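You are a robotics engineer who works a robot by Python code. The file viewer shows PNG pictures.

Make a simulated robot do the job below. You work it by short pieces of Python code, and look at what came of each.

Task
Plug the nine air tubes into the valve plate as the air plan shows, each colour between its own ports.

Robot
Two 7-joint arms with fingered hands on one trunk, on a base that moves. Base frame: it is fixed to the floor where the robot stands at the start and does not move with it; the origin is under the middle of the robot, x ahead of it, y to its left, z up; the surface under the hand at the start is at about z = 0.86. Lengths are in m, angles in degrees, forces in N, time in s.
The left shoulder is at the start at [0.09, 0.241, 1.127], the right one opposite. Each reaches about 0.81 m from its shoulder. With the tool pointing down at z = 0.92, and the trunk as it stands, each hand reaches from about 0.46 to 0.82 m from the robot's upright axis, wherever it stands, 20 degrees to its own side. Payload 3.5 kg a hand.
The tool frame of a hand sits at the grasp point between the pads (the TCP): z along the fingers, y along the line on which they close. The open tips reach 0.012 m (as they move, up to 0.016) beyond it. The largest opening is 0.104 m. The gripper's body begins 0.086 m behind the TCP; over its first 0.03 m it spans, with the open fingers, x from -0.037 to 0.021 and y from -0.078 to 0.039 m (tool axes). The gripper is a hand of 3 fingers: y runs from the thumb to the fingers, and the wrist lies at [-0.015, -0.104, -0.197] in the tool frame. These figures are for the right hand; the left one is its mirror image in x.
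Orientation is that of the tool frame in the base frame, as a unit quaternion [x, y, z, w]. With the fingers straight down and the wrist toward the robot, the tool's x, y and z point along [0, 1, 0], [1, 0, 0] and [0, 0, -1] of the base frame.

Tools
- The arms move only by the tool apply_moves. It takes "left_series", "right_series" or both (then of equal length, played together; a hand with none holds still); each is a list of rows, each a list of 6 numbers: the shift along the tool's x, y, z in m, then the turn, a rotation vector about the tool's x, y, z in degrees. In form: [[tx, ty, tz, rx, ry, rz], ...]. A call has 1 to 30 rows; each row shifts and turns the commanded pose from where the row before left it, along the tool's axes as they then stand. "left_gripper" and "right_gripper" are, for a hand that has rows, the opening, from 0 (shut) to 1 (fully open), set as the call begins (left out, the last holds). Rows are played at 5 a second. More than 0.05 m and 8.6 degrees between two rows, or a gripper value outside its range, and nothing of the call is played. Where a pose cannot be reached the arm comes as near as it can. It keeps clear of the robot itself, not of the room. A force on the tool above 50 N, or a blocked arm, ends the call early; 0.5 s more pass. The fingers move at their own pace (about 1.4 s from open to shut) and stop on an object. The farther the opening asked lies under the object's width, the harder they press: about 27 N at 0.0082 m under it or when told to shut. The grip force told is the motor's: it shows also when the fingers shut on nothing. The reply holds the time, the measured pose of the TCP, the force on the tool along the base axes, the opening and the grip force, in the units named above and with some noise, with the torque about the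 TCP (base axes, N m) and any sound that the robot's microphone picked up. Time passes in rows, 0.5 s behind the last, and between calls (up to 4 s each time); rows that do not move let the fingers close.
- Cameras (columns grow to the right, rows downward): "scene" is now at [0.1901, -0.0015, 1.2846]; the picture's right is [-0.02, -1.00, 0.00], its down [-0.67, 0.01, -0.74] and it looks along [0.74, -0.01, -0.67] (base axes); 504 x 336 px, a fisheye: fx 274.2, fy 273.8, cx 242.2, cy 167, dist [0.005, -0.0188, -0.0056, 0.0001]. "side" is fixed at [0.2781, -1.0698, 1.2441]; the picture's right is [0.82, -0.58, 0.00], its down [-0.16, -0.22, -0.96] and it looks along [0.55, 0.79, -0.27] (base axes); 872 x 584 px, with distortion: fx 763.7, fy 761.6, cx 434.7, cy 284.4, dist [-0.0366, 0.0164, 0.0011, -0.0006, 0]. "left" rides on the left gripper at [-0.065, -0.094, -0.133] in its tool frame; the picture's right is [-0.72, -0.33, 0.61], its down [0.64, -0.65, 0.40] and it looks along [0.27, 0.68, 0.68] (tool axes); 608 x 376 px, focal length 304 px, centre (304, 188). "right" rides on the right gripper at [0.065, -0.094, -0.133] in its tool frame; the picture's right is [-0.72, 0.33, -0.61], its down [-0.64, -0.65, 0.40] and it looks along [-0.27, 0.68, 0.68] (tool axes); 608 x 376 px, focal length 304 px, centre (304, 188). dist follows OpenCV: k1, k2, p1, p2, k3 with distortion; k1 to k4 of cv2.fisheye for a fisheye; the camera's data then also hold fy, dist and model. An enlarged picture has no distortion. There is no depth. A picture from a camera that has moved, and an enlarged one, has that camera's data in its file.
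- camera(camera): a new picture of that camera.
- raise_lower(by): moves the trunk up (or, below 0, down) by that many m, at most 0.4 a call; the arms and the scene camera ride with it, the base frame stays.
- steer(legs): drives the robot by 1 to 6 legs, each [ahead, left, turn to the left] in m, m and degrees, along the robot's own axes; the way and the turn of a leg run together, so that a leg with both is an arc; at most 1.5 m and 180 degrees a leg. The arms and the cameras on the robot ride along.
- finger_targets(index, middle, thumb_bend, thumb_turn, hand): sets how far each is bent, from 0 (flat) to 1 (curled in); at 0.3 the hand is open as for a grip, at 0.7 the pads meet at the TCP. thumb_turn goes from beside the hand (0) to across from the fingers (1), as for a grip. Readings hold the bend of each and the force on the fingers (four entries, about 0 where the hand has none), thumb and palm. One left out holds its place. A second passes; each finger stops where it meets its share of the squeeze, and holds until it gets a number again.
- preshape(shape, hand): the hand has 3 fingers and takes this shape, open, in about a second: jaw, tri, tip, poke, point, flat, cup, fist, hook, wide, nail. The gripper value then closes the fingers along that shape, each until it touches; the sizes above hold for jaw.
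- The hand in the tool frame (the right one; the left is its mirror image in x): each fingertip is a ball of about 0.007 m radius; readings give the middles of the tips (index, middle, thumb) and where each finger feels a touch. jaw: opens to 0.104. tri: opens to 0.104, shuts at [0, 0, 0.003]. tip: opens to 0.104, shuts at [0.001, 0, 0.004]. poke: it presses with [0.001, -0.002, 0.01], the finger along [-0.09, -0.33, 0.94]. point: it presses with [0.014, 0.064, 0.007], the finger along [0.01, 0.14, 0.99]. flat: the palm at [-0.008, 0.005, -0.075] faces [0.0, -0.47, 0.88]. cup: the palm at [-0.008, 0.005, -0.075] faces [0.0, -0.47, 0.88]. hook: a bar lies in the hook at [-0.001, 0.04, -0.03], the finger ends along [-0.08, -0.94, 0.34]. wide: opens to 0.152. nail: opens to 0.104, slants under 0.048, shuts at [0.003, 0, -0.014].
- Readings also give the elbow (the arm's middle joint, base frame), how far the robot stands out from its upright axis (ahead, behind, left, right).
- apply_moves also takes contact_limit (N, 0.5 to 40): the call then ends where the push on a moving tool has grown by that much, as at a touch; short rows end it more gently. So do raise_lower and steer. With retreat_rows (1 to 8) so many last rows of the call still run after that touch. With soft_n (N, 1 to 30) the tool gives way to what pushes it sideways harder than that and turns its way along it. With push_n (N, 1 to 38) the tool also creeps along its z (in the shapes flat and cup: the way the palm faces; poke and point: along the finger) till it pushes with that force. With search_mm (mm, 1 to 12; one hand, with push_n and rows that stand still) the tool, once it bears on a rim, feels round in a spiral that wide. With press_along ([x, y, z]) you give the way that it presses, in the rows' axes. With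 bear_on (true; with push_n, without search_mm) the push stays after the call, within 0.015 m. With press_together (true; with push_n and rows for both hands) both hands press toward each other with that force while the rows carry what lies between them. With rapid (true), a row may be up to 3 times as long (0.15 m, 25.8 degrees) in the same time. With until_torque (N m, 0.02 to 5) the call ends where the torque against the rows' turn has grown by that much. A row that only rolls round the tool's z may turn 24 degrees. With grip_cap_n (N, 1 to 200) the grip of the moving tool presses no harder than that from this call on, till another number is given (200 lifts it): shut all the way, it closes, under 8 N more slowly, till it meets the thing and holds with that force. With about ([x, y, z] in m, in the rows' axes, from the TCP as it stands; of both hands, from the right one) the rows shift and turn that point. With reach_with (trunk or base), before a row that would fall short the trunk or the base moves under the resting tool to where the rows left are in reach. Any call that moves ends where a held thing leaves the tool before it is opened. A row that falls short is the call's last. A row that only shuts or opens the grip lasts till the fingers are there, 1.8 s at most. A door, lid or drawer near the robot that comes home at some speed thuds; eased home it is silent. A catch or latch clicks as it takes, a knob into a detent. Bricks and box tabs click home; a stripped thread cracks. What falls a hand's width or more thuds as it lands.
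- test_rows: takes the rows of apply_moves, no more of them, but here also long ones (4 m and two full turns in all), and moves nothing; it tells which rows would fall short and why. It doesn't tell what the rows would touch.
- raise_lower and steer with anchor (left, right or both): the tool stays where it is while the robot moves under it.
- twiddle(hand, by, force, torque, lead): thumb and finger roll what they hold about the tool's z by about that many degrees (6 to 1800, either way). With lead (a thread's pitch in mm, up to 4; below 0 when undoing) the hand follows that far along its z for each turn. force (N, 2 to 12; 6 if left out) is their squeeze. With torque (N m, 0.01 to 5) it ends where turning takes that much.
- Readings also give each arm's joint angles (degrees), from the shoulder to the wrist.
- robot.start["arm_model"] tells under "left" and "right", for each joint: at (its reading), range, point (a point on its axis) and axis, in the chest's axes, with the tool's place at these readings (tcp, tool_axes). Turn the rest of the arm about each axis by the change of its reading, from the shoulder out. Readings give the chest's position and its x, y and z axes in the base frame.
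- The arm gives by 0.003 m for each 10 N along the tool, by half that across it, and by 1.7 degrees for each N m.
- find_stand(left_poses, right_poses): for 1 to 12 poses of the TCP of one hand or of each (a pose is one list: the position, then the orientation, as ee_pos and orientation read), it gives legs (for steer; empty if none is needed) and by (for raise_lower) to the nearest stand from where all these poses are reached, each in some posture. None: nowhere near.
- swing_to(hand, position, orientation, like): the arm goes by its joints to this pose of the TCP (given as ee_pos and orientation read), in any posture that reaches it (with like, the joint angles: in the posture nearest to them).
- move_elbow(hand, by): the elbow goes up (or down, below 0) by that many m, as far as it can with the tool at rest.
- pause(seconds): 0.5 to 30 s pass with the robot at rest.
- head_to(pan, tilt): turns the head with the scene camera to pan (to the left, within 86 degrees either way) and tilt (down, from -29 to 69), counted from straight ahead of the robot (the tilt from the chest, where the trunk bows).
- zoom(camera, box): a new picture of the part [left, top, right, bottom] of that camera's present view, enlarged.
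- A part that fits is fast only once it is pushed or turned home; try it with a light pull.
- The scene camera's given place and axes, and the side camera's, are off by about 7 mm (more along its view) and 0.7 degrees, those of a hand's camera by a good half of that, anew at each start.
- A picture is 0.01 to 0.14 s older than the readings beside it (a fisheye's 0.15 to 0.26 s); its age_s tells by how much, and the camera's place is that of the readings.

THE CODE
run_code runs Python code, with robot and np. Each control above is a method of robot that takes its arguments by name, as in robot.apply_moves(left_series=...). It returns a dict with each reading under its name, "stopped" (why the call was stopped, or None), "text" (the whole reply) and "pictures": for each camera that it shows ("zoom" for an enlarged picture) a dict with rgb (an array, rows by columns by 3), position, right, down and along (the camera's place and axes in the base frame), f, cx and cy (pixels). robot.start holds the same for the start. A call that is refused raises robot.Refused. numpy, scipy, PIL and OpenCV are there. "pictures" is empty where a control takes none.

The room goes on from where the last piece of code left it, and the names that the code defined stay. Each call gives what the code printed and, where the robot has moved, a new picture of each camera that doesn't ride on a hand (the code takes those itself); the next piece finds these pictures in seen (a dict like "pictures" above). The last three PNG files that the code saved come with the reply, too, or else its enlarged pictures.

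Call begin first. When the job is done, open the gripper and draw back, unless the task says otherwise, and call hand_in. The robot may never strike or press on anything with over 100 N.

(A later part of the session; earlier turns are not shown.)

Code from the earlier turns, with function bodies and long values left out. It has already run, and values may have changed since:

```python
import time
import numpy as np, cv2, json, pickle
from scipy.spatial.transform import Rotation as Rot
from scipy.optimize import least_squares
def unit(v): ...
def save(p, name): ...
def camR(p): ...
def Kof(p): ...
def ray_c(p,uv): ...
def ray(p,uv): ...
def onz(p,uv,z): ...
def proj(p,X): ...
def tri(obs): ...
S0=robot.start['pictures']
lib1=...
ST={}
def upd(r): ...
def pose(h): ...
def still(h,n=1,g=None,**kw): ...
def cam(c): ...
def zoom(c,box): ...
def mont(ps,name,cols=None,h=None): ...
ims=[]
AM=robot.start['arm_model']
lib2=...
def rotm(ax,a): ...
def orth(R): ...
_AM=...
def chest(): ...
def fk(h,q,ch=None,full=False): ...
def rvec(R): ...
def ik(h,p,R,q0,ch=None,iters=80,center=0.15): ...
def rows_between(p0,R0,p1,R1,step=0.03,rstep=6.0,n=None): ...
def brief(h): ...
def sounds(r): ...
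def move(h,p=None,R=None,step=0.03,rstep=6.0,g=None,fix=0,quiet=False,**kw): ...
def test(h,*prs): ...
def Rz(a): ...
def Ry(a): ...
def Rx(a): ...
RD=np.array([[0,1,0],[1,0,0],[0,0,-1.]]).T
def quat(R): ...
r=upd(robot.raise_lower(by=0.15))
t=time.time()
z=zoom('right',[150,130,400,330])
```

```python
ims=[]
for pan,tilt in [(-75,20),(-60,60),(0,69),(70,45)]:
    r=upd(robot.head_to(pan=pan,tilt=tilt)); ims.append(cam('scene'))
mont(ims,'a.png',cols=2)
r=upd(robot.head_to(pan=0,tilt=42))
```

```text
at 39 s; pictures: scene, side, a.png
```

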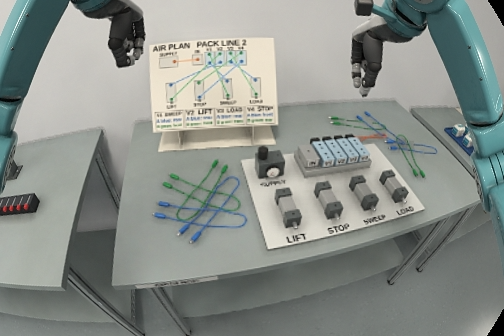

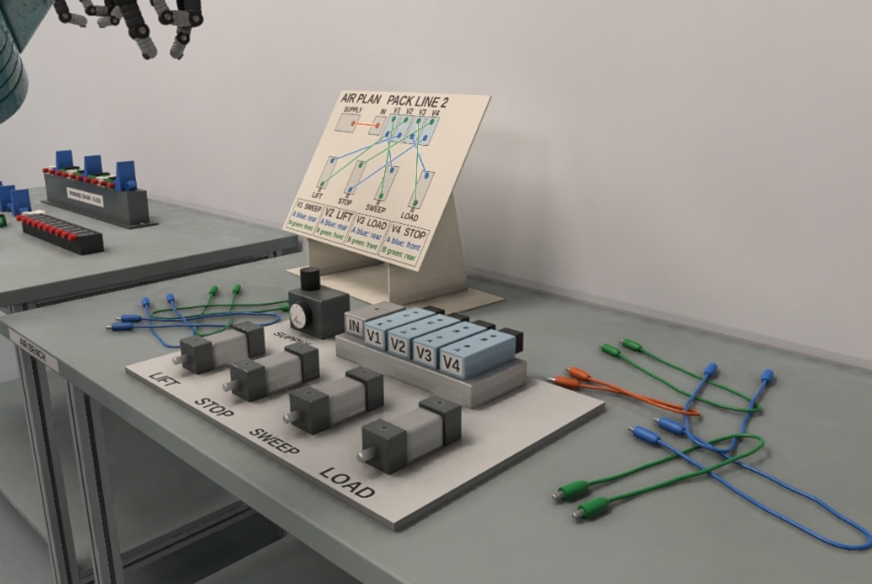

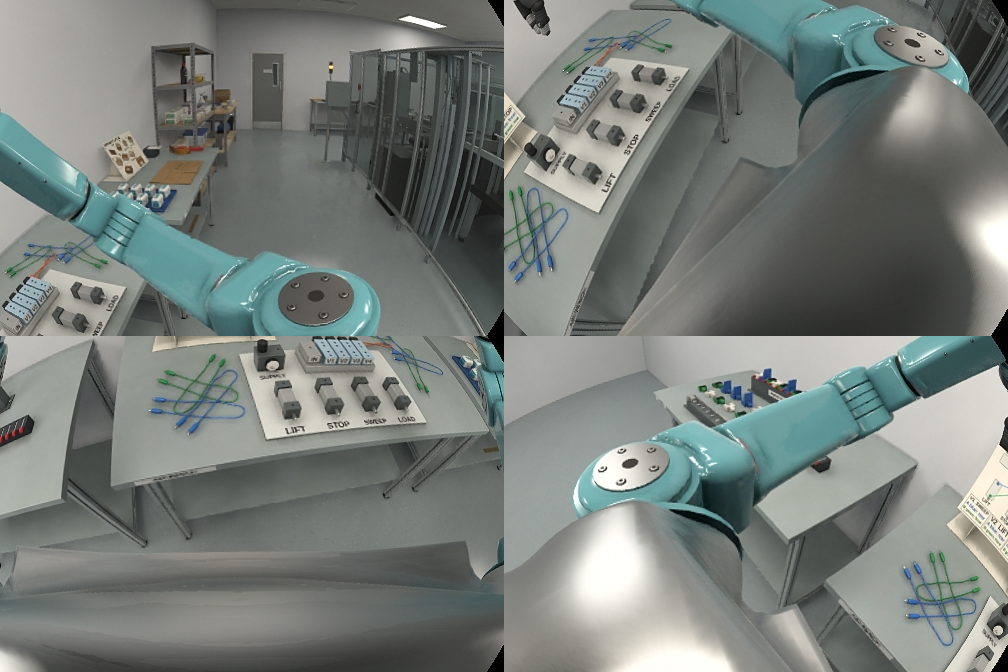

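```python
lib3 = r'''
def base():
    return np.array(ST['robot x, y, heading'],float)
def drive(x,y,hd,**kw):
    b=base(); d=Rz(-b[2])@np.array([x-b[0],y-b[1],0]); dt=hd-b[2]
    legs=[]
    if abs(dt)>0.7:
        legs.append([0,0,float(dt)]); d=Rz(-hd)@np.array([x-b[0],y-b[1],0])
    legs.append([float(d[0]),float(d[1]),0])
    r=upd(robot.steer(legs=legs,**kw))
    if r['stopped']: print('STOPPED drive',r['stopped'])
    return r
def zoomat(c,X,half,p=None):
    p=p or cam(c); u=proj(p,X); H,W=p['rgb'].shape[:2]
    hx=half*(W/H if c!='scene' else 1); hy=half
    cx=np.clip(u[0],hx,W-hx); cy=np.clip(u[1],hy,H-hy)
    return zoom(c,[cx-hx,cy-hy,cx+hx,cy+hy])
'''
open('lib3.py','w').write(lib3); exec(lib3)
r=drive(0.075,-0.40,11.2); print(base(),brief('left'),brief('right'))
r=upd(robot.head_to(pan=0,tilt=42))
sc=cam('scene')
z1=zoomat('scene',[0.80,-0.29,0.91],45,sc); z2=zoomat('scene',[0.63,-0.30,0.90],100,sc)
zs=zoom('side',[150,260,550,500])
mont([z1,z2],'a.png'); save(zs,'b.png')
```

```text
[ 0.076 -0.405 10.7  ] left p=[ 0.5716 -0.1321  1.2922] z=[-0. -0. -1.] y=[ 0.98  0.19 -0.  ] F=[-0.9, 0.1, 0.9] w=0.0134 ff=0.1 q=[91.2, 23.8, -40.7, 91.4, 50.3, -115.3, 42.2] right p=[ 0.6315 -0.5005  1.2615] z=[-0. -0. -1.] y=[ 0.98  0.19 -0.  ] F=[-0.9, 1.1, 0.6] w=0.0128 ff=0.1 q=[84.4, 29.0, -37.7, 98.9, 50.3, -114.8, 41.7]
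at 44 s; pictures: scene, side, a.png, b.png
```

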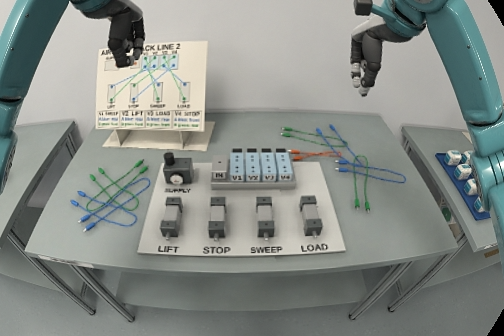

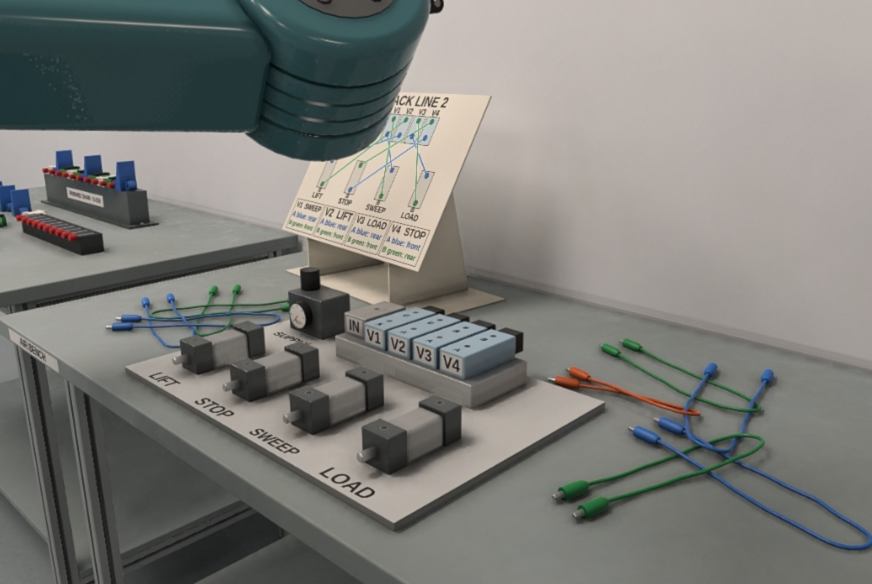

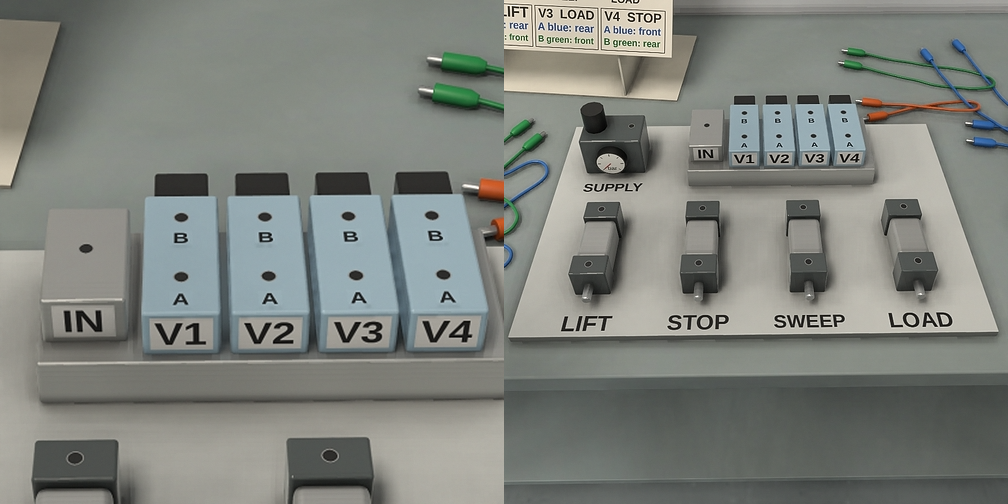

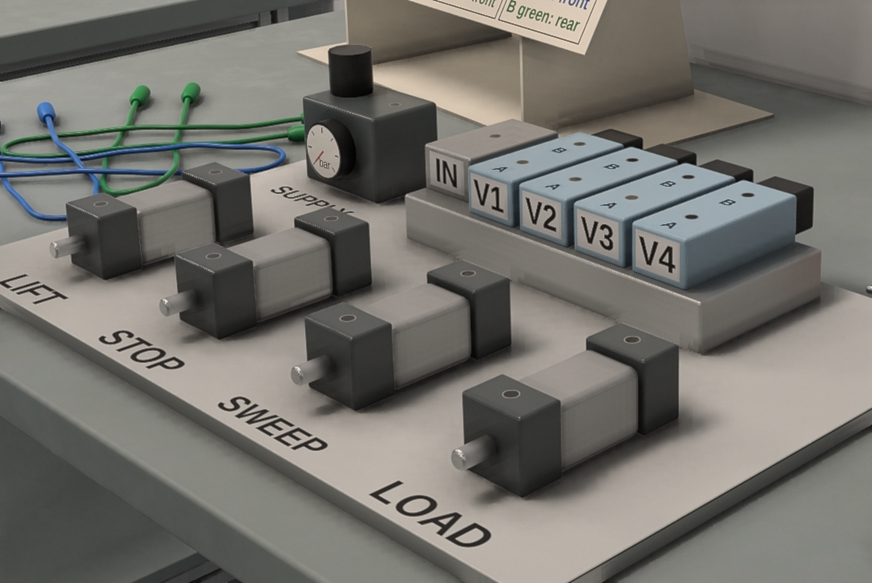

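```python
names=['SUP','IN','V1A','V1B','V2A','V2B','V3A','V3B','V4A','V4B','LIFTr','LIFTf','STOPr','STOPf','SWEEPr','SWEEPf','LOADr','LOADf']
u2=dict(SUP=(631,126),IN=(707,125),V1A=(744,136),V1B=(744,113),V2A=(779,136),V2B=(778,113),V3A=(813,136),V3B=(811,113),V4A=(848,136),V4B=(843,113),LIFTr=(602,208),LIFTf=(588,263),STOPr=(703,207),STOPf=(699,262),SWEEPr=(803,207),SWEEPf=(809,261),LOADr=(903,206),LOADf=(918,260))
us=dict(SUP=(395,105),IN=(497,135),V1A=(524,161),V1B=(580,143),V2A=(575,179),V2B=(631,160),V3A=(631,197),V3B=(688,177),V4A=(691,216),V4B=(748,195),LIFTr=(216,171),LIFTf=(100,203),STOPr=(331,218),STOPf=(212,256),SWEEPr=(468,273),SWEEPf=(347,318),LOADr=(631,339),LOADf=(511,394))
P={}
for n in names:
    X,e=tri([(z2,(u2[n][0]-504,u2[n][1])),(zs,us[n])]); P[n]=X; print(n,X,e,Rz(-11.3)@X)
cal0=[('scene',z1),('scene',z2),('side',zs)]
```

```text
SUP [ 0.7646 -0.1073  0.9195] [0.0059, 0.0059] [ 0.7287 -0.2551  0.9195]
IN [ 0.7849 -0.2066  0.9203] [0.0061, 0.0061] [ 0.7292 -0.3564  0.9203]
V1A [ 0.7723 -0.2594  0.9202] [0.0058, 0.0058] [ 0.7065 -0.4057  0.9202]
V1B [ 0.819  -0.25    0.9199] [0.0062, 0.0062] [ 0.7542 -0.4057  0.9199]
V2A [ 0.7798 -0.3043  0.9204] [0.0053, 0.0053] [ 0.7051 -0.4513  0.9204]
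V2B [ 0.8261 -0.2957  0.9205] [0.0055, 0.0055] [ 0.7521 -0.4519  0.9205]
V3A [ 0.7889 -0.348   0.92  ] [0.0055, 0.0055] [ 0.7054 -0.4958  0.92  ]
V3B [ 0.8354 -0.34    0.92  ] [0.0058, 0.0058] [ 0.7526 -0.4971  0.92  ]
V4A [ 0.7972 -0.3929  0.9203] [0.0056, 0.0056] [ 0.7047 -0.5415  0.9203]
V4B [ 0.8453 -0.383   0.9191] [0.0062, 0.0062] [ 0.7538 -0.5412  0.9191]
LIFTr [ 0.6343 -0.1145  0.9016] [0.0048, 0.0048] [ 0.5996 -0.2366  0.9016]
LIFTf [ 0.556  -0.1292  0.9017] [0.0042, 0.0042] [ 0.5199 -0.2357  0.9017]
STOPr [ 0.6577 -0.2322  0.9014] [0.0043, 0.0043] [ 0.5994 -0.3565  0.9014]
STOPf [ 0.5793 -0.2477  0.9016] [0.0037, 0.0037] [ 0.5195 -0.3564  0.9016]
SWEEPr [ 0.6813 -0.3493  0.9005] [0.0048, 0.0048] [ 0.5996 -0.476   0.9005]
SWEEPf [ 0.603  -0.3655  0.9015] [0.0037, 0.0037] [ 0.5197 -0.4766  0.9015]
LOADr [ 0.7049 -0.4667  0.9003] [0.0045, 0.0045] [ 0.5998 -0.5958  0.9003]
LOADf [ 0.6272 -0.4828  0.9006] [0.0037, 0.0037] [ 0.5205 -0.5964  0.9006]
at 44 s; pictures: none, as the robot has not moved
```

```python
lib4 = r'''
HD=11.3
RT=Rz(HD)
def T(u,v,z): return RT@np.array([u,v,z],float)
def toT(X): return np.asarray(X)@RT
def ori(yaw,roll=0,pitch=0):
    "yaw: heading of tool y against bench; roll about tool y; pitch about tool x"
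    return Rz(HD+yaw)@RD@Ry(roll)@Rx(pitch)
def rectify(p,C,half,res,e1=None,e2=None):
    n=int(round(2*half/res))+1; s=(np.arange(n)-(n-1)/2)*res
    e1=T(0,-1,0) if e1 is None else e1; e2=T(-1,0,0) if e2 is None else e2
    G=np.asarray(C)+s[None,:,None]*e1+s[:,None,None]*e2
    uv=proj(p,G.reshape(-1,3)).reshape(n,n,2).astype(np.float32)-PIXOFF
    return cv2.remap(np.asarray(p['rgb']).astype(np.uint8),uv[...,0],uv[...,1],cv2.INTER_CUBIC),G
PIXOFF=0.5
def findport(p,X,half=0.016,rad=0.0033):
    H,W=p['rgb'].shape[:2]; u=proj(p,X)
    if not(12<u[0]<W-12 and 12<u[1]<H-12) or (X-p['position'])@p['along']<0: return None
    res=0.0002; im,G=rectify(p,X,half,res); g=np.log(im.astype(np.float32).mean(2)+15)
    g=cv2.GaussianBlur(g,(0,0),1.0)
    gx=cv2.Sobel(g,cv2.CV_32F,1,0)/8; gy=cv2.Sobel(g,cv2.CV_32F,0,1)/8
    m=np.sqrt(gx**2+gy**2+0.015**2); gx/=m; gy/=m
    k=22; yy,xx=np.mgrid[-k:k+1,-k:k+1]; rr=np.hypot(xx,yy)+1e-6
    w=np.exp(-0.5*((rr-rad/res)/1.5)**2); w/=w.sum()
    s=cv2.filter2D(gx,-1,(w*xx/rr).astype(np.float32))+cv2.filter2D(gy,-1,(w*yy/rr).astype(np.float32))
    s[:k]=s[-k:]=-1; s[:,:k]=s[:,-k:]=-1
    i,j=np.unravel_index(s.argmax(),s.shape)
    di=0.5*(s[i-1,j]-s[i+1,j])/(s[i-1,j]-2*s[i,j]+s[i+1,j]); dj=0.5*(s[i,j-1]-s[i,j+1])/(s[i,j-1]-2*s[i,j]+s[i,j+1])
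    Y=G[i,j]+di*(G[1,0]-G[0,0])+dj*(G[0,1]-G[0,0])
    im=im.copy(); cv2.circle(im,(int(j),int(i)),1,(255,0,0),-1)
    return proj(p,Y),float(s[i,j]),im,Y
'''
open('lib4.py','w').write(lib4); exec(lib4)
CAL=[]
def shoot(h):
    p=cam(h); out=[]
    H,W=p['rgb'].shape[:2]
    for X in [T(0.73,-0.45,0.92),T(0.56,-0.3,0.9),T(0.56,-0.53,0.9)]:
        u=proj(p,X)
        if 0<u[0]<W and 0<u[1]<H: out.append(zoomat(h,X,75,p))
    CAL.append(dict(c=h,pics=out,full=p,pose=pose(h)))
    return p
ims=[]
for (u,v,z,yaw,roll,pitch) in [(0.6,-0.58,1.08,0,0,0),(0.62,-0.56,1.02,0,30,0),(0.6,-0.58,1.03,35,-25,0),(0.55,-0.5,1.05,-25,0,0),(0.66,-0.5,1.02,60,0,0)]:
    R=ori(yaw,roll,pitch); print(R[:,2],test('right',(T(u,v,z),R)).split('\n')[0])
```

```text
[ 0.  0. -1.] every row is in reach
[-0.098   0.4903 -0.866 ] every row is in reach
[ 0.3055 -0.292  -0.9063] every row is in reach
[ 0.  0. -1.] every row is in reach
[ 0.  0. -1.] right hand would fall short: row 4 (row 4: the arm is stretched; short by 0.007 m and 1.0 degrees; the last pose is in reach with the trunk moved by -0.05 m; with reach_with the robot looks for a place from which the rows are in reach)
at 44 s; pictures: scene, side
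```

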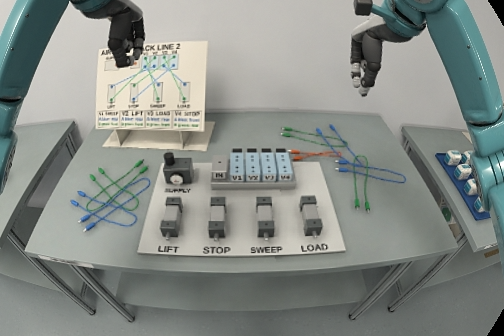

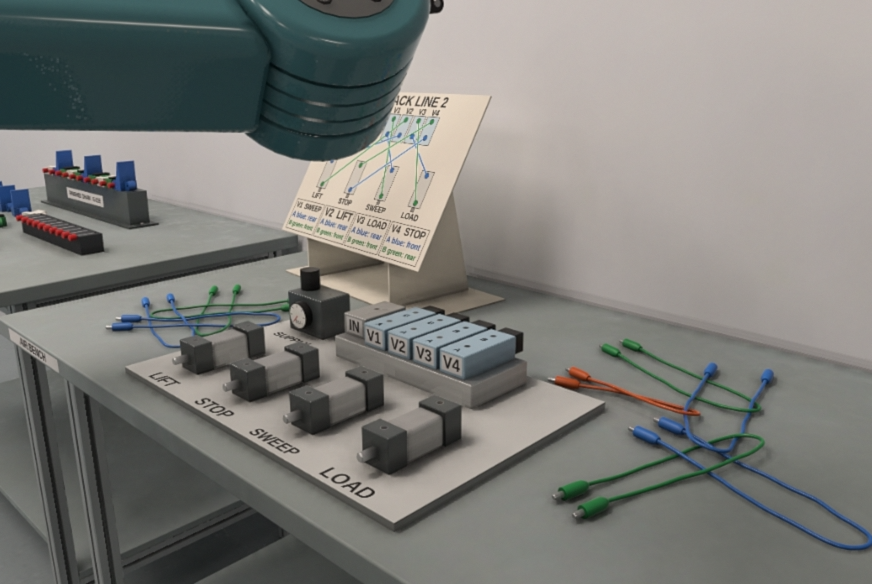

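```python
ims=[]
for (u,v,z,yaw,roll,pitch) in [(0.6,-0.58,1.08,0,0,0),(0.62,-0.58,1.02,0,35,0),(0.6,-0.58,1.03,35,-25,0),(0.52,-0.5,1.03,-25,0,0),(0.62,-0.48,1.02,60,0,0),(0.55,-0.62,1.03,20,10,-25)]:
    R=ori(yaw,roll,pitch); move('right',T(u,v,z),R); still('right',3); print(brief('right'), fk('right',ST['right_joint angles'])[0]-pose('right')[0])
    ims.append(shoot('right'))
mont(ims,'a.png',cols=3)
```

```text
right p=[ 0.6998 -0.4498  1.0794] z=[ 0. -0. -1.] y=[0.98 0.2  0.  ] F=[-0.2, 0.2, 0.2] w=0.0127 ff=0.1 q=[71.0, 26.8, -53.6, 87.3, 39.2, -86.3, 43.7] [0.0006 0.0017 0.0002]
off right 0.0037 0.2 []
right p=[ 0.7247 -0.4454  1.0196] z=[-0.11  0.56 -0.82] y=[0.98 0.19 0.  ] F=[-0.2, -0.2, -0.2] w=0.0127 ff=0.1 q=[54.1, 30.2, -37.4, 75.7, 61.3, -57.3, 32.8] [-0.0012  0.0007  0.    ]
right p=[ 0.7003 -0.4514  1.0296] z=[ 0.3  -0.29 -0.91] y=[ 0.69  0.73 -0.  ] F=[-0.8, -0.4, -0.5] w=0.0127 ff=0.0 q=[66.6, 30.0, -61.0, 92.0, 34.6, -73.3, 9.6] [-0.0001  0.0004  0.0005]
right p=[ 0.6091 -0.3896  1.0293] z=[ 0. -0. -1.] y=[ 0.97 -0.23  0.  ] F=[-0.6, -0.6, 0.4] w=0.0127 ff=0.1 q=[59.4, 12.2, -55.3, 97.5, 15.4, -110.9, 74.0] [0.0008 0.0002 0.0003]
right p=[ 0.7012 -0.3482  1.0201] z=[ 0.    0.01 -1.  ] y=[0.33 0.95 0.01] F=[0.2, -0.4, -0.6] w=0.0127 ff=0.1 q=[72.7, 10.3, -50.2, 50.2, 70.3, -69.1, -33.8] [ 0.0008 -0.0007 -0.0002]
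off right 0.0047 0.5 []
right p=[ 0.6624 -0.5017  1.0338] z=[ 0.27  0.35 -0.9 ] y=[0.81 0.42 0.41] F=[-0.2, -0.7, -0.2] w=0.0127 ff=0.0 q=[33.8, 45.6, -30.4, 109.2, 42.8, -46.9, 25.0] [ 0.0003  0.0001 -0.0009]
at 64 s; pictures: scene, side, a.png
```

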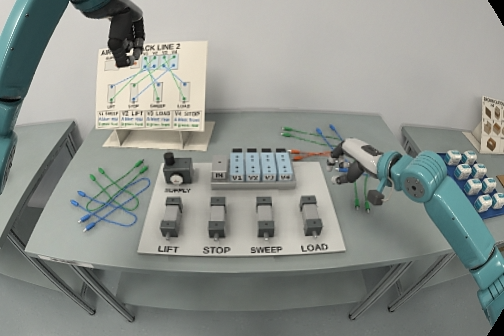

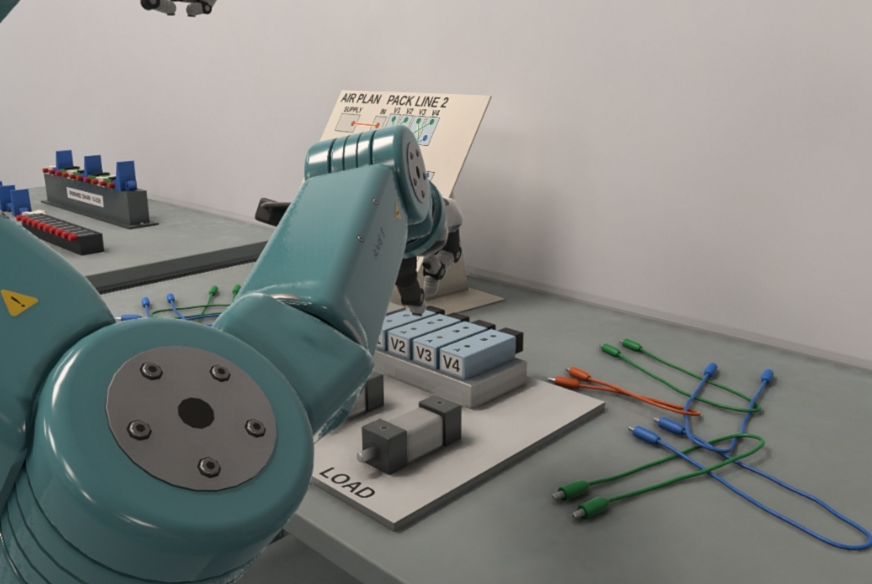

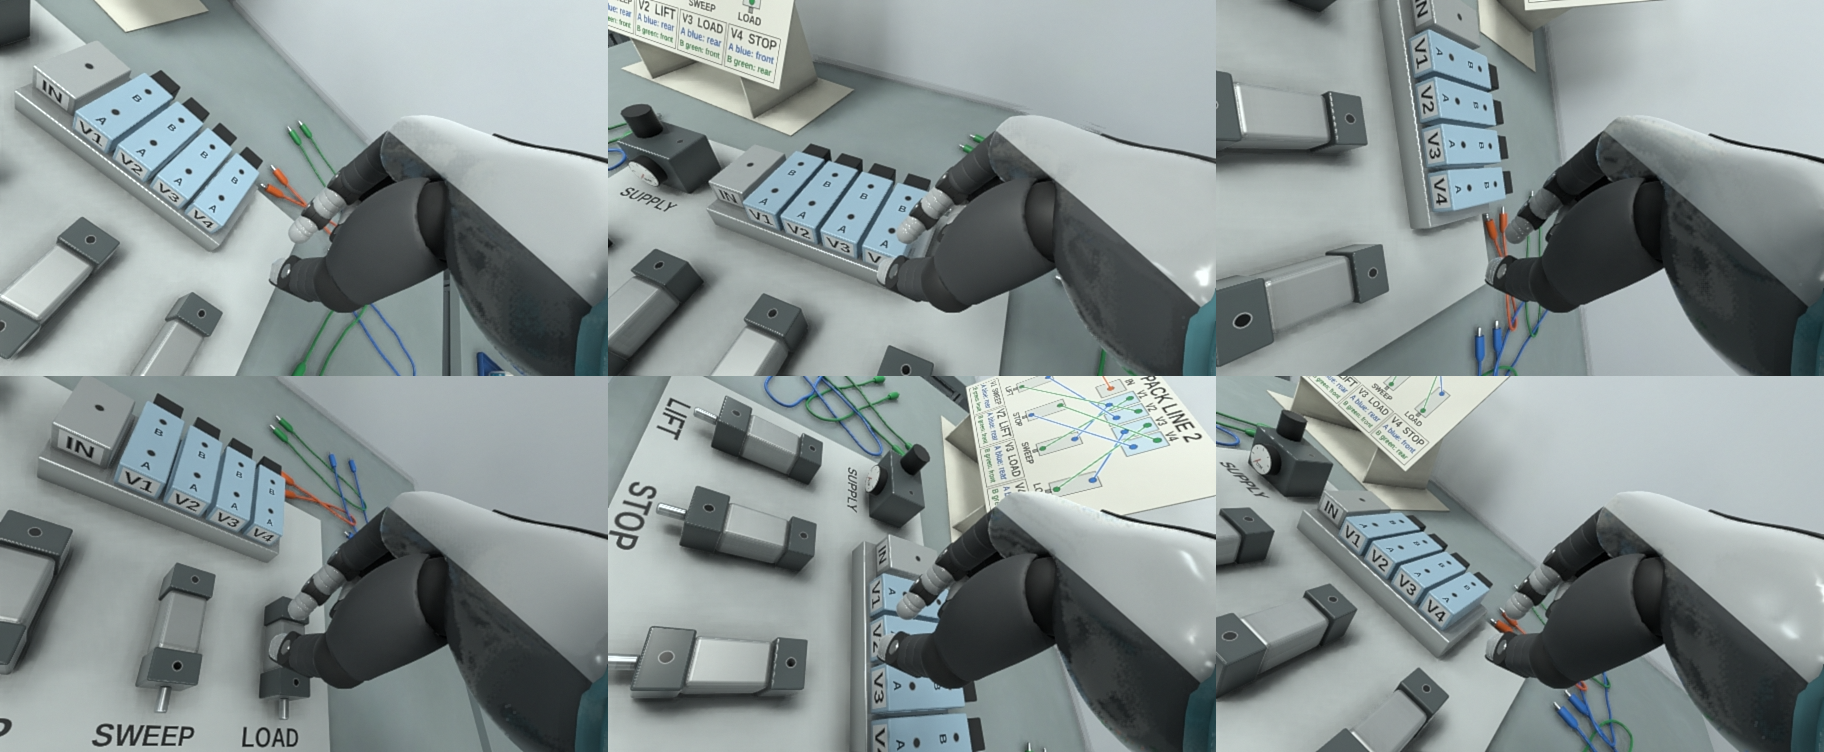

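```python
move('right',T(0.55,-0.72,1.15),ori(0,0,0))
r=upd(robot.preshape(shape='tip',hand='left')); still('left',6,g=0.125)
ims=[]
for (u,v,z,yaw,roll,pitch) in [(0.6,-0.28,1.08,0,0,0),(0.62,-0.28,1.02,0,-35,0),(0.6,-0.28,1.03,-35,25,0),(0.52,-0.36,1.03,25,0,0),(0.62,-0.38,1.02,-60,0,0),(0.55,-0.24,1.03,-20,-10,-25)]:
    R=ori(yaw,roll,pitch); move('left',T(u,v,z),R); print(pose('left')[0]-T(u,v,z)); still('left',3); print(pose('left')[0]-T(u,v,z), fk('left',ST['left_joint angles'])[0]-pose('left')[0], ST['chest position'])
    ims.append(shoot('left'))
mont(ims,'a.png',cols=3,h=250)
move('left',T(0.5,-0.12,1.15),ori(0,0,0))
for pan,tilt in [(0,42),(15,50),(-15,35)]:
    upd(robot.head_to(pan=pan,tilt=tilt)); sc=cam('scene')
    CAL.append(dict(c='scene',full=sc,pics=[zoomat('scene',X,45,sc) for X in [T(0.73,-0.45,0.92),T(0.56,-0.3,0.9),T(0.56,-0.53,0.9)]]))
upd(robot.head_to(pan=0,tilt=42))
sd=cam('side')
CAL.append(dict(c='side',full=sd,pics=[zoomat('side',X,60,sd) for X in [T(0.73,-0.45,0.92),T(0.56,-0.3,0.9),T(0.56,-0.53,0.9),T(0.73,-0.27,0.92)]]))
```

```text
[ 0.0014  0.0021 -0.0002]
[0.0014 0.0022 0.    ] [-0.0018 -0.0004  0.0004] [0.1005, -0.3995, 1.2784]
[-0.0015  0.0012 -0.0012]
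[-0.0016  0.0009 -0.0012] [-0.0009 -0.0006  0.0015] [0.1005, -0.3995, 1.2784]
[-0.0002 -0.001   0.0015]
[-0.0001 -0.0009  0.0015] [-0.0004 -0.0002  0.0006] [0.1005, -0.3995, 1.2784]
[-0.0007  0.0008 -0.0007]
[-0.0007  0.0008 -0.0006] [-0.0003  0.0009  0.    ] [0.1005, -0.3995, 1.2785]
[-0.     -0.0012  0.0004]
[-0.0001 -0.0009  0.0005] [-0.      0.0005 -0.0001] [0.1005, -0.3995, 1.2786]
[-0.0009 -0.0002  0.001 ]
[-0.0009 -0.0004  0.0012] [-0.0004 -0.0002 -0.0003] [0.1005, -0.3995, 1.2787]
at 96 s; pictures: scene, side, a.png
```

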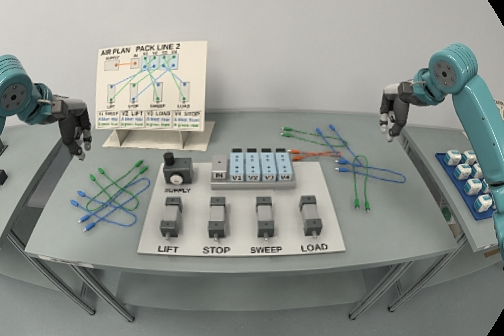

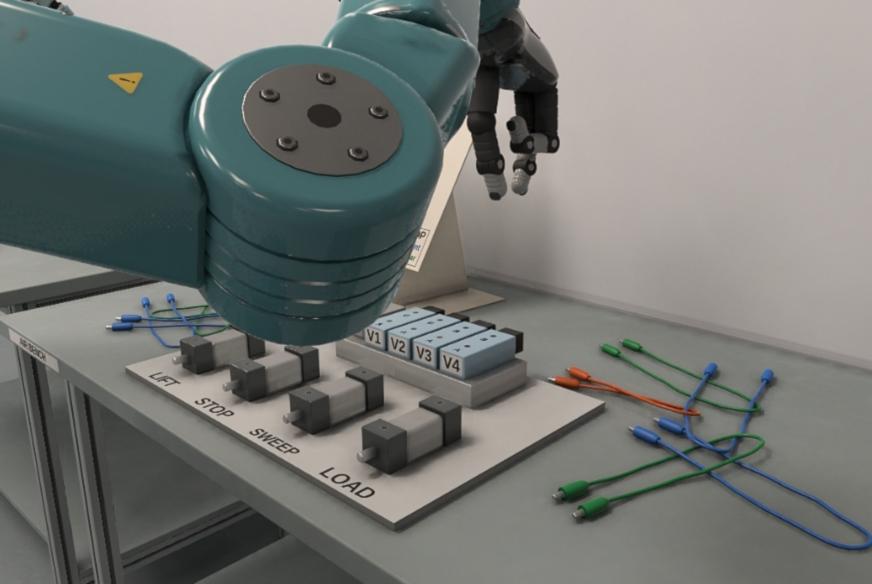

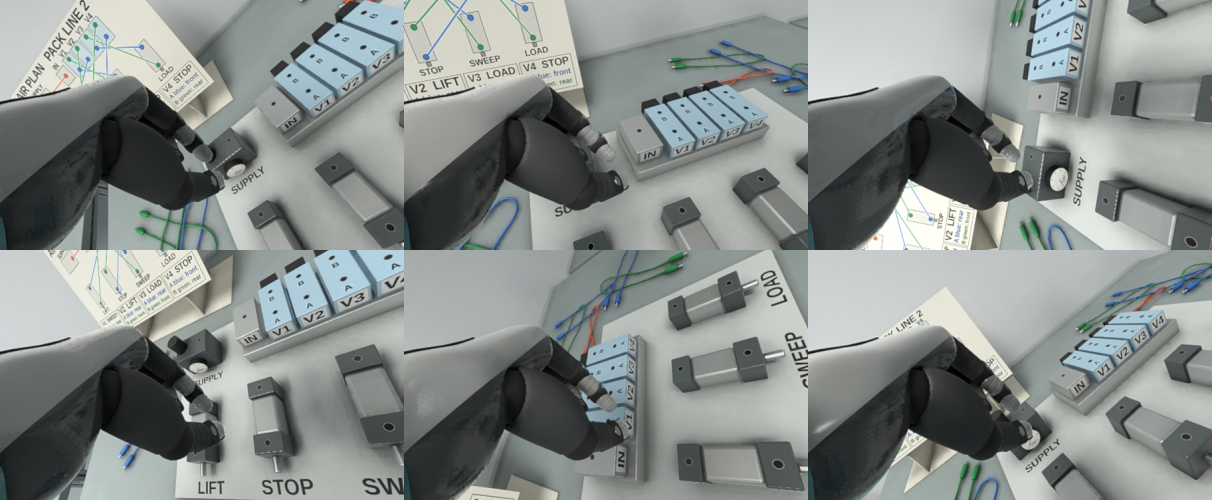

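```python
CAL.append(dict(c='side',full=sd,pics=[zs]))
DEL={c:np.zeros(6) for c in('left','right','scene','side')}
def corr(p,c,d=None):
    d=DEL[c] if d is None else d
    R=camR(p); q=dict(p); q['position']=np.array(p['position'])+R@d[:3]; R2=R@Rot.from_rotvec(d[3:]).as_matrix()
    q['right'],q['down'],q['along']=R2.T; return q
def detect(half,thr):
    OBS=[];tiles=[]
    for k,c in enumerate(CAL):
        for p in c['pics']:
            pc=corr(p,c['c'])
            for n in names:
                f=findport(pc,P[n],half)
                if f is None: continue
                if f[1]>thr: OBS.append((k,c['c'],p,n,f[0],f[1])); tiles.append(f[2])
    return OBS,tiles
OBS,tiles=detect(0.016,0.55)
print(len(OBS), {c:sum(o[1]==c for o in OBS) for c in DEL})
cams=list(DEL)
def fit(OBS,perview=False):
    Rs=np.array([camR(o[2]) for o in OBS]); Os=np.array([o[2]['position'] for o in OBS]); Ds=np.array([ray_c(o[2],o[4])[0] for o in OBS])
    ci=np.array([cams.index(o[1]) for o in OBS]); ni=np.array([names.index(o[3]) for o in OBS]); ki=np.array([o[0] for o in OBS])
    def res(x,raw=False):
        X=x[:54].reshape(18,3); D=x[54:78].reshape(4,6)
        Xc=np.einsum('nij,ni->nj',Rs,X[ni]-Os)-D[ci,:3]
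        ex=[]
        if perview:
            V=x[78:].reshape(-1,6); Xc=Rot.from_rotvec(-V[ki,3:]).apply(Xc-V[ki,:3]); ex=(V/np.array([.0002]*3+[.001]*3)).ravel()
        Xc=Rot.from_rotvec(-D[ci,3:]).apply(Xc)
        e=Xc-Ds*np.sum(Xc*Ds,1,keepdims=True)
        if raw: return e
        return np.r_[e.ravel()/0.0002,(D/np.array([.007]*3+[.012]*3)).ravel(),ex]
    x0=np.r_[np.array([P[n] for n in names]).ravel(),np.array([DEL[c] for c in cams]).ravel()]
    if perview: x0=np.r_[x0,np.zeros(6*len(CAL))]
    s=least_squares(res,x0,loss='soft_l1',x_scale=0.001)
    return s.x,np.linalg.norm(res(s.x,True),axis=1)
x,e=fit(OBS)
print(np.percentile(e,[25,50,75,90,100]))
for i,n in enumerate(names): P[n]=x[3*i:3*i+3]
for i,c in enumerate(cams): DEL[c]=x[54+6*i:60+6*i]; print(c,DEL[c][:3],np.degrees(DEL[c][3:]))
OBS,tiles=detect(0.007,0.5)
x,e=fit(OBS); OBS=[o for o,ee in zip(OBS,e) if ee<0.002]; x,e=fit(OBS)
print(len(OBS),np.percentile(e,[25,50,75,90,100]))
for k in range(len(CAL)): 
    ee=[a for o,a in zip(OBS,e) if o[0]==k]; print(k,CAL[k]['c'],len(ee),np.round(np.median(ee)*1000,2) if ee else None,end=' | ')
x,e=fit(OBS,True); print(np.percentile(e,[25,50,75,90,100]))
for i,n in enumerate(names): P[n]=x[3*i:3*i+3]; print(n,P[n],toT(P[n]))
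for i,c in enumerate(cams): DEL[c]=x[54+6*i:60+6*i]; print(c,DEL[c][:3],np.degrees(DEL[c][3:]))
mont(tiles[::3][:80],'a.png',cols=16)
```

```text
211 {'left': 56, 'right': 59, 'scene': 60, 'side': 36}
[0.0001 0.0003 0.0006 0.001  0.0131]
left [ 0.0029 -0.0023 -0.    ] [-0.3239 -0.689   0.2477]
right [-0.0019  0.0012 -0.0009] [0.3715 0.4969 0.1641]
scene [ 0.0018  0.0053 -0.0014] [0.6784 0.3024 0.4759]
side [-0.0051  0.0045 -0.0035] [-0.0607  0.2161  0.224 ]
218 [0.0001 0.0002 0.0006 0.001  0.0018]
0 right 10 1.22 | 1 right 9 0.24 | 2 right 7 0.4 | 3 right 12 0.2 | 4 right 9 0.23 | 5 right 13 0.62 | 6 left 10 1.03 | 7 left 9 0.37 | 8 left 7 0.24 | 9 left 9 0.57 | 10 left 9 0.9 | 11 left 12 0.8 | 12 scene 22 0.12 | 13 scene 22 0.12 | 14 scene 21 0.14 | 15 side 20 0.05 | 16 side 17 0.04 | [0.     0.0001 0.0001 0.0001 0.0005]
SUP [ 0.8025 -0.1932  0.8615] [ 0.7491 -0.3467  0.8615]
IN [ 0.7833 -0.2111  0.9209] [ 0.7267 -0.3605  0.9209]
V1A [ 0.77   -0.2646  0.9209] [ 0.7033 -0.4103  0.9209]
V1B [ 0.8173 -0.2557  0.9209] [ 0.7514 -0.4108  0.9209]
V2A [ 0.7785 -0.3089  0.9209] [ 0.7028 -0.4554  0.9209]
V2B [ 0.8257 -0.2999  0.9208] [ 0.7509 -0.4559  0.9208]
V3A [ 0.7869 -0.3532  0.9207] [ 0.7024 -0.5005  0.9207]
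V3B [ 0.834  -0.3442  0.9208] [ 0.7504 -0.501   0.9208]
V4A [ 0.7953 -0.3974  0.9208] [ 0.702  -0.5456  0.9208]
V4B [ 0.8425 -0.3885  0.9207] [ 0.7501 -0.546   0.9207]
LIFTr [ 0.635  -0.117   0.9009] [ 0.5998 -0.2392  0.9009]
LIFTf [ 0.5573 -0.1317  0.9008] [ 0.5207 -0.2384  0.9008]
STOPr [ 0.6574 -0.235   0.9008] [ 0.5986 -0.3593  0.9008]
STOPf [ 0.5797 -0.2497  0.9008] [ 0.5195 -0.3585  0.9008]
SWEEPr [ 0.6798 -0.3531  0.9009] [ 0.5974 -0.4795  0.9009]
SWEEPf [ 0.602  -0.3679  0.901 ] [ 0.5182 -0.4787  0.901 ]
LOADr [ 0.7021 -0.4712  0.9008] [ 0.5962 -0.5996  0.9008]
LOADf [ 0.6244 -0.4859  0.9009] [ 0.5171 -0.5989  0.9009]
left [ 0.0013 -0.0008  0.0017] [ 0.0134 -0.3606  0.2029]
right [-0.0004 -0.0008 -0.0012] [0.0717 0.2765 0.2007]
scene [-0.0006  0.0016 -0.001 ] [0.4417 0.4753 0.4943]
side [-0.0053  0.0032  0.0005] [-0.1119  0.2002  0.3083]
at 96 s; pictures: a.png
```

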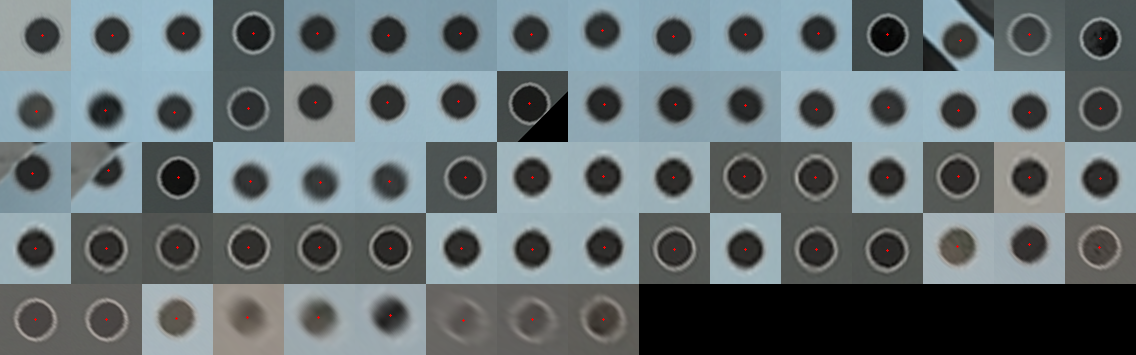

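```python
HD=10.73; RT=Rz(HD)
def C(c): return corr(cam(c),c)
def Z(c,X,half,p=None):
    p=p or C(c); return corr(zoomat(c,X,half,p),c)
a=Z('scene',[0.763,-0.111,0.92],20); b=corr(CAL[15]['pics'][3],'side')
left_sc=Z('scene',[0.62,0.12,0.86],55)
o1=Z('side',[0.74,-0.65,0.86],40); o2=Z('scene',[0.74,-0.65,0.86],20)
mont([a,b],'a.png'); mont([o2,o1],'b.png',h=504)
print(o1['rgb'].shape,o2['rgb'].shape,b['rgb'].shape)
for n in names: print(n,toT(P[n]))
```

```text
(583, 872, 3) (504, 504, 3) (583, 872, 3)
SUP [ 0.7525 -0.3392  0.8615]
IN [ 0.7303 -0.3533  0.9209]
V1A [ 0.7073 -0.4033  0.9209]
V1B [ 0.7554 -0.4033  0.9209]
V2A [ 0.7073 -0.4484  0.9209]
V2B [ 0.7554 -0.4484  0.9208]
V3A [ 0.7074 -0.4935  0.9207]
V3B [ 0.7554 -0.4935  0.9208]
V4A [ 0.7074 -0.5385  0.9208]
V4B [ 0.7555 -0.5385  0.9207]
LIFTr [ 0.6021 -0.2332  0.9009]
LIFTf [ 0.523  -0.2332  0.9008]
STOPr [ 0.6021 -0.3533  0.9008]
STOPf [ 0.5231 -0.3533  0.9008]
SWEEPr [ 0.6021 -0.4735  0.9009]
SWEEPf [ 0.523  -0.4736  0.901 ]
LOADr [ 0.6021 -0.5936  0.9008]
LOADf [ 0.523  -0.5937  0.9009]
at 96 s; pictures: a.png, b.png
```

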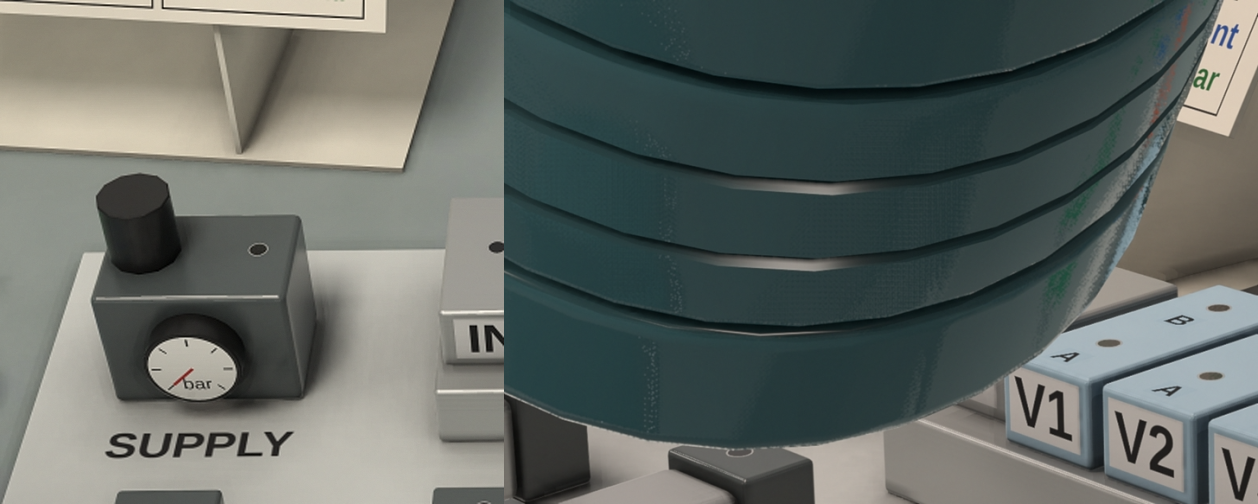

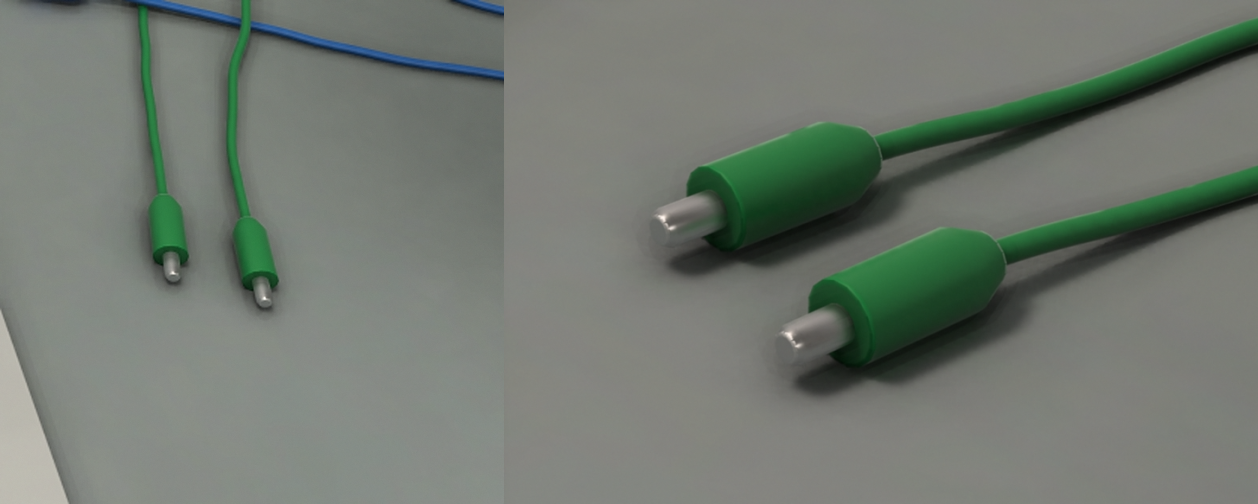

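```python
X,e=tri([(a,(258,249)),(corr(zs,'side'),us['SUP'])]); print(X,toT(X),e); P['SUP']=X
k=583/504
def s1(x,y): return ((x-504)*k,y*k)
pts={}
for n,ua,ub in [('tip1',(173,276),(661,230)),('rear1',(165,197),(874,150)),('tip2',(265,301),(787,349)),('rear2',(247,219),(998,252)),('face1',(170,257),(712,209)),('face2',(260,282),(838,323))]:
    pts[n],e=tri([(o2,ua),(o1,s1(*ub))]); print(n,toT(pts[n]),e)
for i in '12': print(np.linalg.norm(pts['tip'+i]-pts['rear'+i]),np.linalg.norm(pts['tip'+i]-pts['face'+i]))
d=np.linalg.norm(pts['face1']-o2['position']); print('dia',34*d/o2['f'],15*d/o2['f'],8.5*d/o2['f'])
def ortho(p,uc,vc,half,z,res=0.0005,grid=0.05):
    im,G=rectify(p,T(uc,vc,z),half,res); im=np.ascontiguousarray(im); n=im.shape[0]
    if grid:
        for g in np.arange(-2,2,grid):
            i=int(round((uc-g)/res+(n-1)/2)); j=int(round((vc-g)/res+(n-1)/2))
            if 0<=i<n: cv2.line(im,(0,i),(8,i),(255,255,0),1); cv2.putText(im,'%.2f'%g,(10,i+4),0,0.38,(255,255,0),1)
            if 0<=j<n: cv2.line(im,(j,0),(j,8),(255,255,0),1); cv2.putText(im,'%.2f'%g,(j-18,20),0,0.38,(255,255,0),1)
            if 0<=i<n:
                for g2 in np.arange(-2,2,grid):
                    j=int(round((vc-g2)/res+(n-1)/2))
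                    if 0<=j<n: cv2.circle(im,(j,i),1,(255,255,0),-1)
    return im
right_sc=Z('scene',T(0.78,-0.78,0.86),75)
oL=ortho(left_sc,0.64,0.0,0.2,0.858); oR=ortho(right_sc,0.8,-0.78,0.25,0.858)
save(oL,'a.png'); save(oR,'b.png')
```

```text
[ 0.7651 -0.1116  0.9202] [ 0.731  -0.2521  0.9202] [0.0002, 0.0002]
tip1 [ 0.5944 -0.7462  0.856 ] [0.0, 0.0]
rear1 [ 0.6348 -0.757   0.8563] [0.0, 0.0]
tip2 [ 0.5815 -0.7773  0.856 ] [0.0003, 0.0003]
rear2 [ 0.6229 -0.786   0.8563] [0.0001, 0.0001]
face1 [ 0.6041 -0.7485  0.856 ] [0.0002, 0.0002]
face2 [ 0.5912 -0.7791  0.8561] [0.0002, 0.0002]
0.04186130898166148 0.009956683407211425
0.04232303800290128 0.00986076419850699
dia 0.014836888660553878 0.006545686173773769 0.0037092221651384696
at 96 s; pictures: a.png, b.png
```

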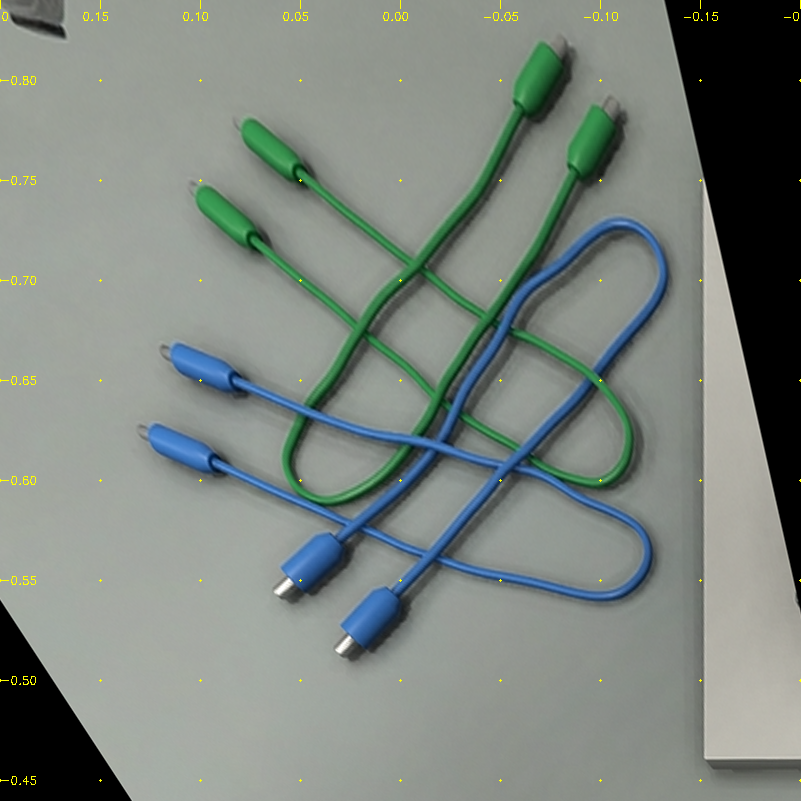

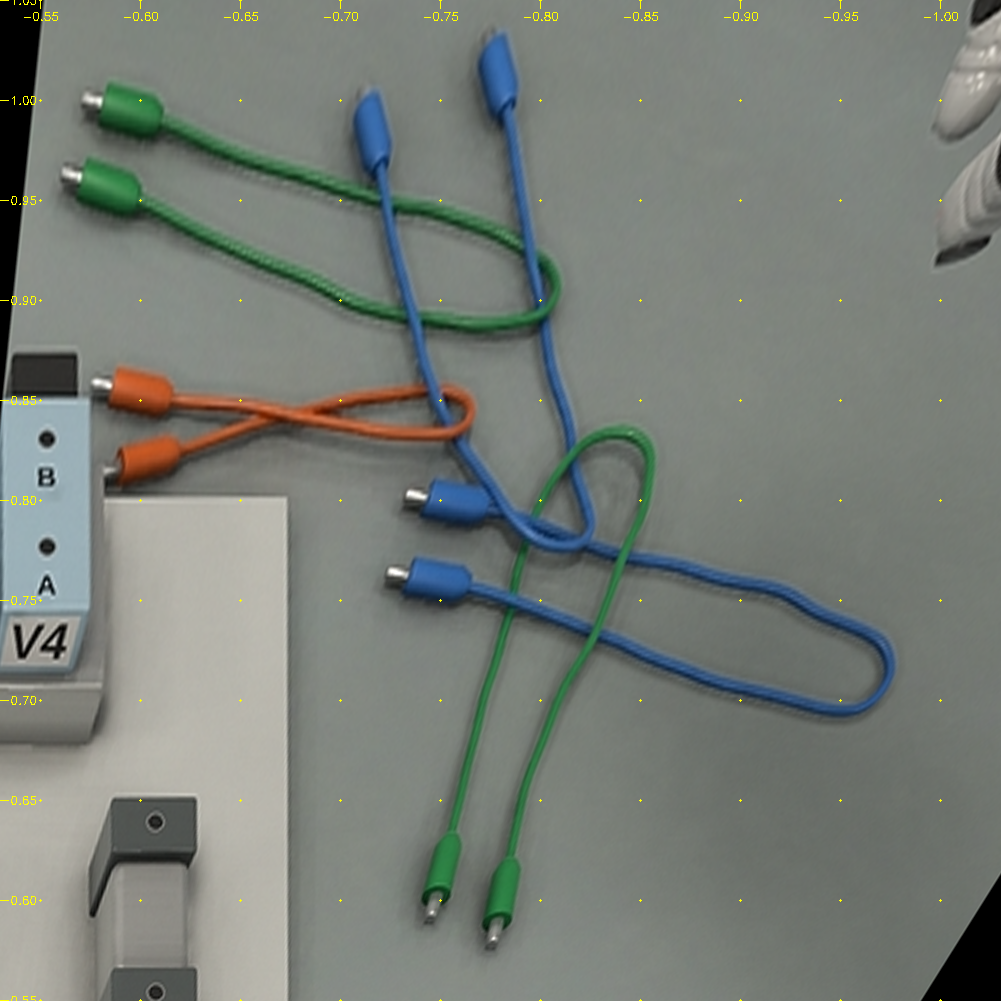

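```python
sd0=corr(S0['side'],'side'); sc=C('scene')
for n,ua,ub in [('board TR',(208,40),(491,96)),('board BR',(204,132),(416,271)),('board BL',(96,129),(282,228)),('board TL',(98,41),(341,89)),('foot FR',(207,151),(421,313)),('knob',(169,155),(310,270)),('plateFL',(137,253),(125,367)),('plateFR',(347,252),(394,527))]:
    X,e=tri([(sc,ua),(sd0,ub)]); print(n,toT(X),e)
for uv in [(24,250),(481,246),(379,112),(120,108)]: print(toT(onz(sc,uv,0.849)))
for uv in [(620,316),(860,372)]: print('back',toT(onz(sd0,uv,0.849)))
z=Z('scene',pose('left')[0]+[0,0,0.1],60); z2=Z('scene',pose('right')[0]+[0,0,0.1],60)
def mark(p,Xs,col=(255,0,0),r=3):
    im=np.ascontiguousarray(np.asarray(p['rgb']).astype(np.uint8).copy())
    for X in Xs:
        u=proj(p,X); cv2.circle(im,(int(u[0]),int(u[1])),r,col,-1)
    q=dict(p); q['rgb']=im; return q
pl,Rl=pose('left'); pr,Rr=pose('right')
z=mark(z,[pl,pl+Rl@[-0.065,-0.094,-0.133],pl+Rl@[0.015,-0.104,-0.197]]+[pl+Rl@np.array(t) for t in ST['left_fingertips']])
z2=mark(z2,[pr,pr+Rr@[0.065,-0.094,-0.133],pr+Rr@[-0.015,-0.104,-0.197]]+[pr+Rr@np.array(t) for t in ST['right_fingertips']])
mont([z,z2],'a.png')
```

```text
board TR [ 1.0207 -0.3092  1.1967] [0.0014, 0.0014]
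board BR [ 0.8633 -0.2952  0.9374] [0.0004, 0.0004]
board BL [0.9093 0.1202 0.9384] [0.0012, 0.0012]
board TL [1.0765 0.119  1.2113] [0.0147, 0.0147]
foot FR [ 0.8624 -0.301   0.8665] [0.0062, 0.0062]
knob [ 0.7305 -0.2067  0.9497] [0.0005, 0.0005]
plateFL [ 0.4602 -0.1518  0.8585] [0.0007, 0.0007]
plateFR [ 0.457  -0.676   0.8581] [0.0007, 0.0007]
[0.4236 0.2396 0.849 ]
[ 0.4011 -1.1735  0.849 ]
[ 1.1761 -1.0732  0.849 ]
[1.2217 0.1604 0.849 ]
back [ 1.1231 -0.502   0.849 ]
back [ 1.1341 -0.8593  0.849 ]
at 96 s; pictures: a.png
```

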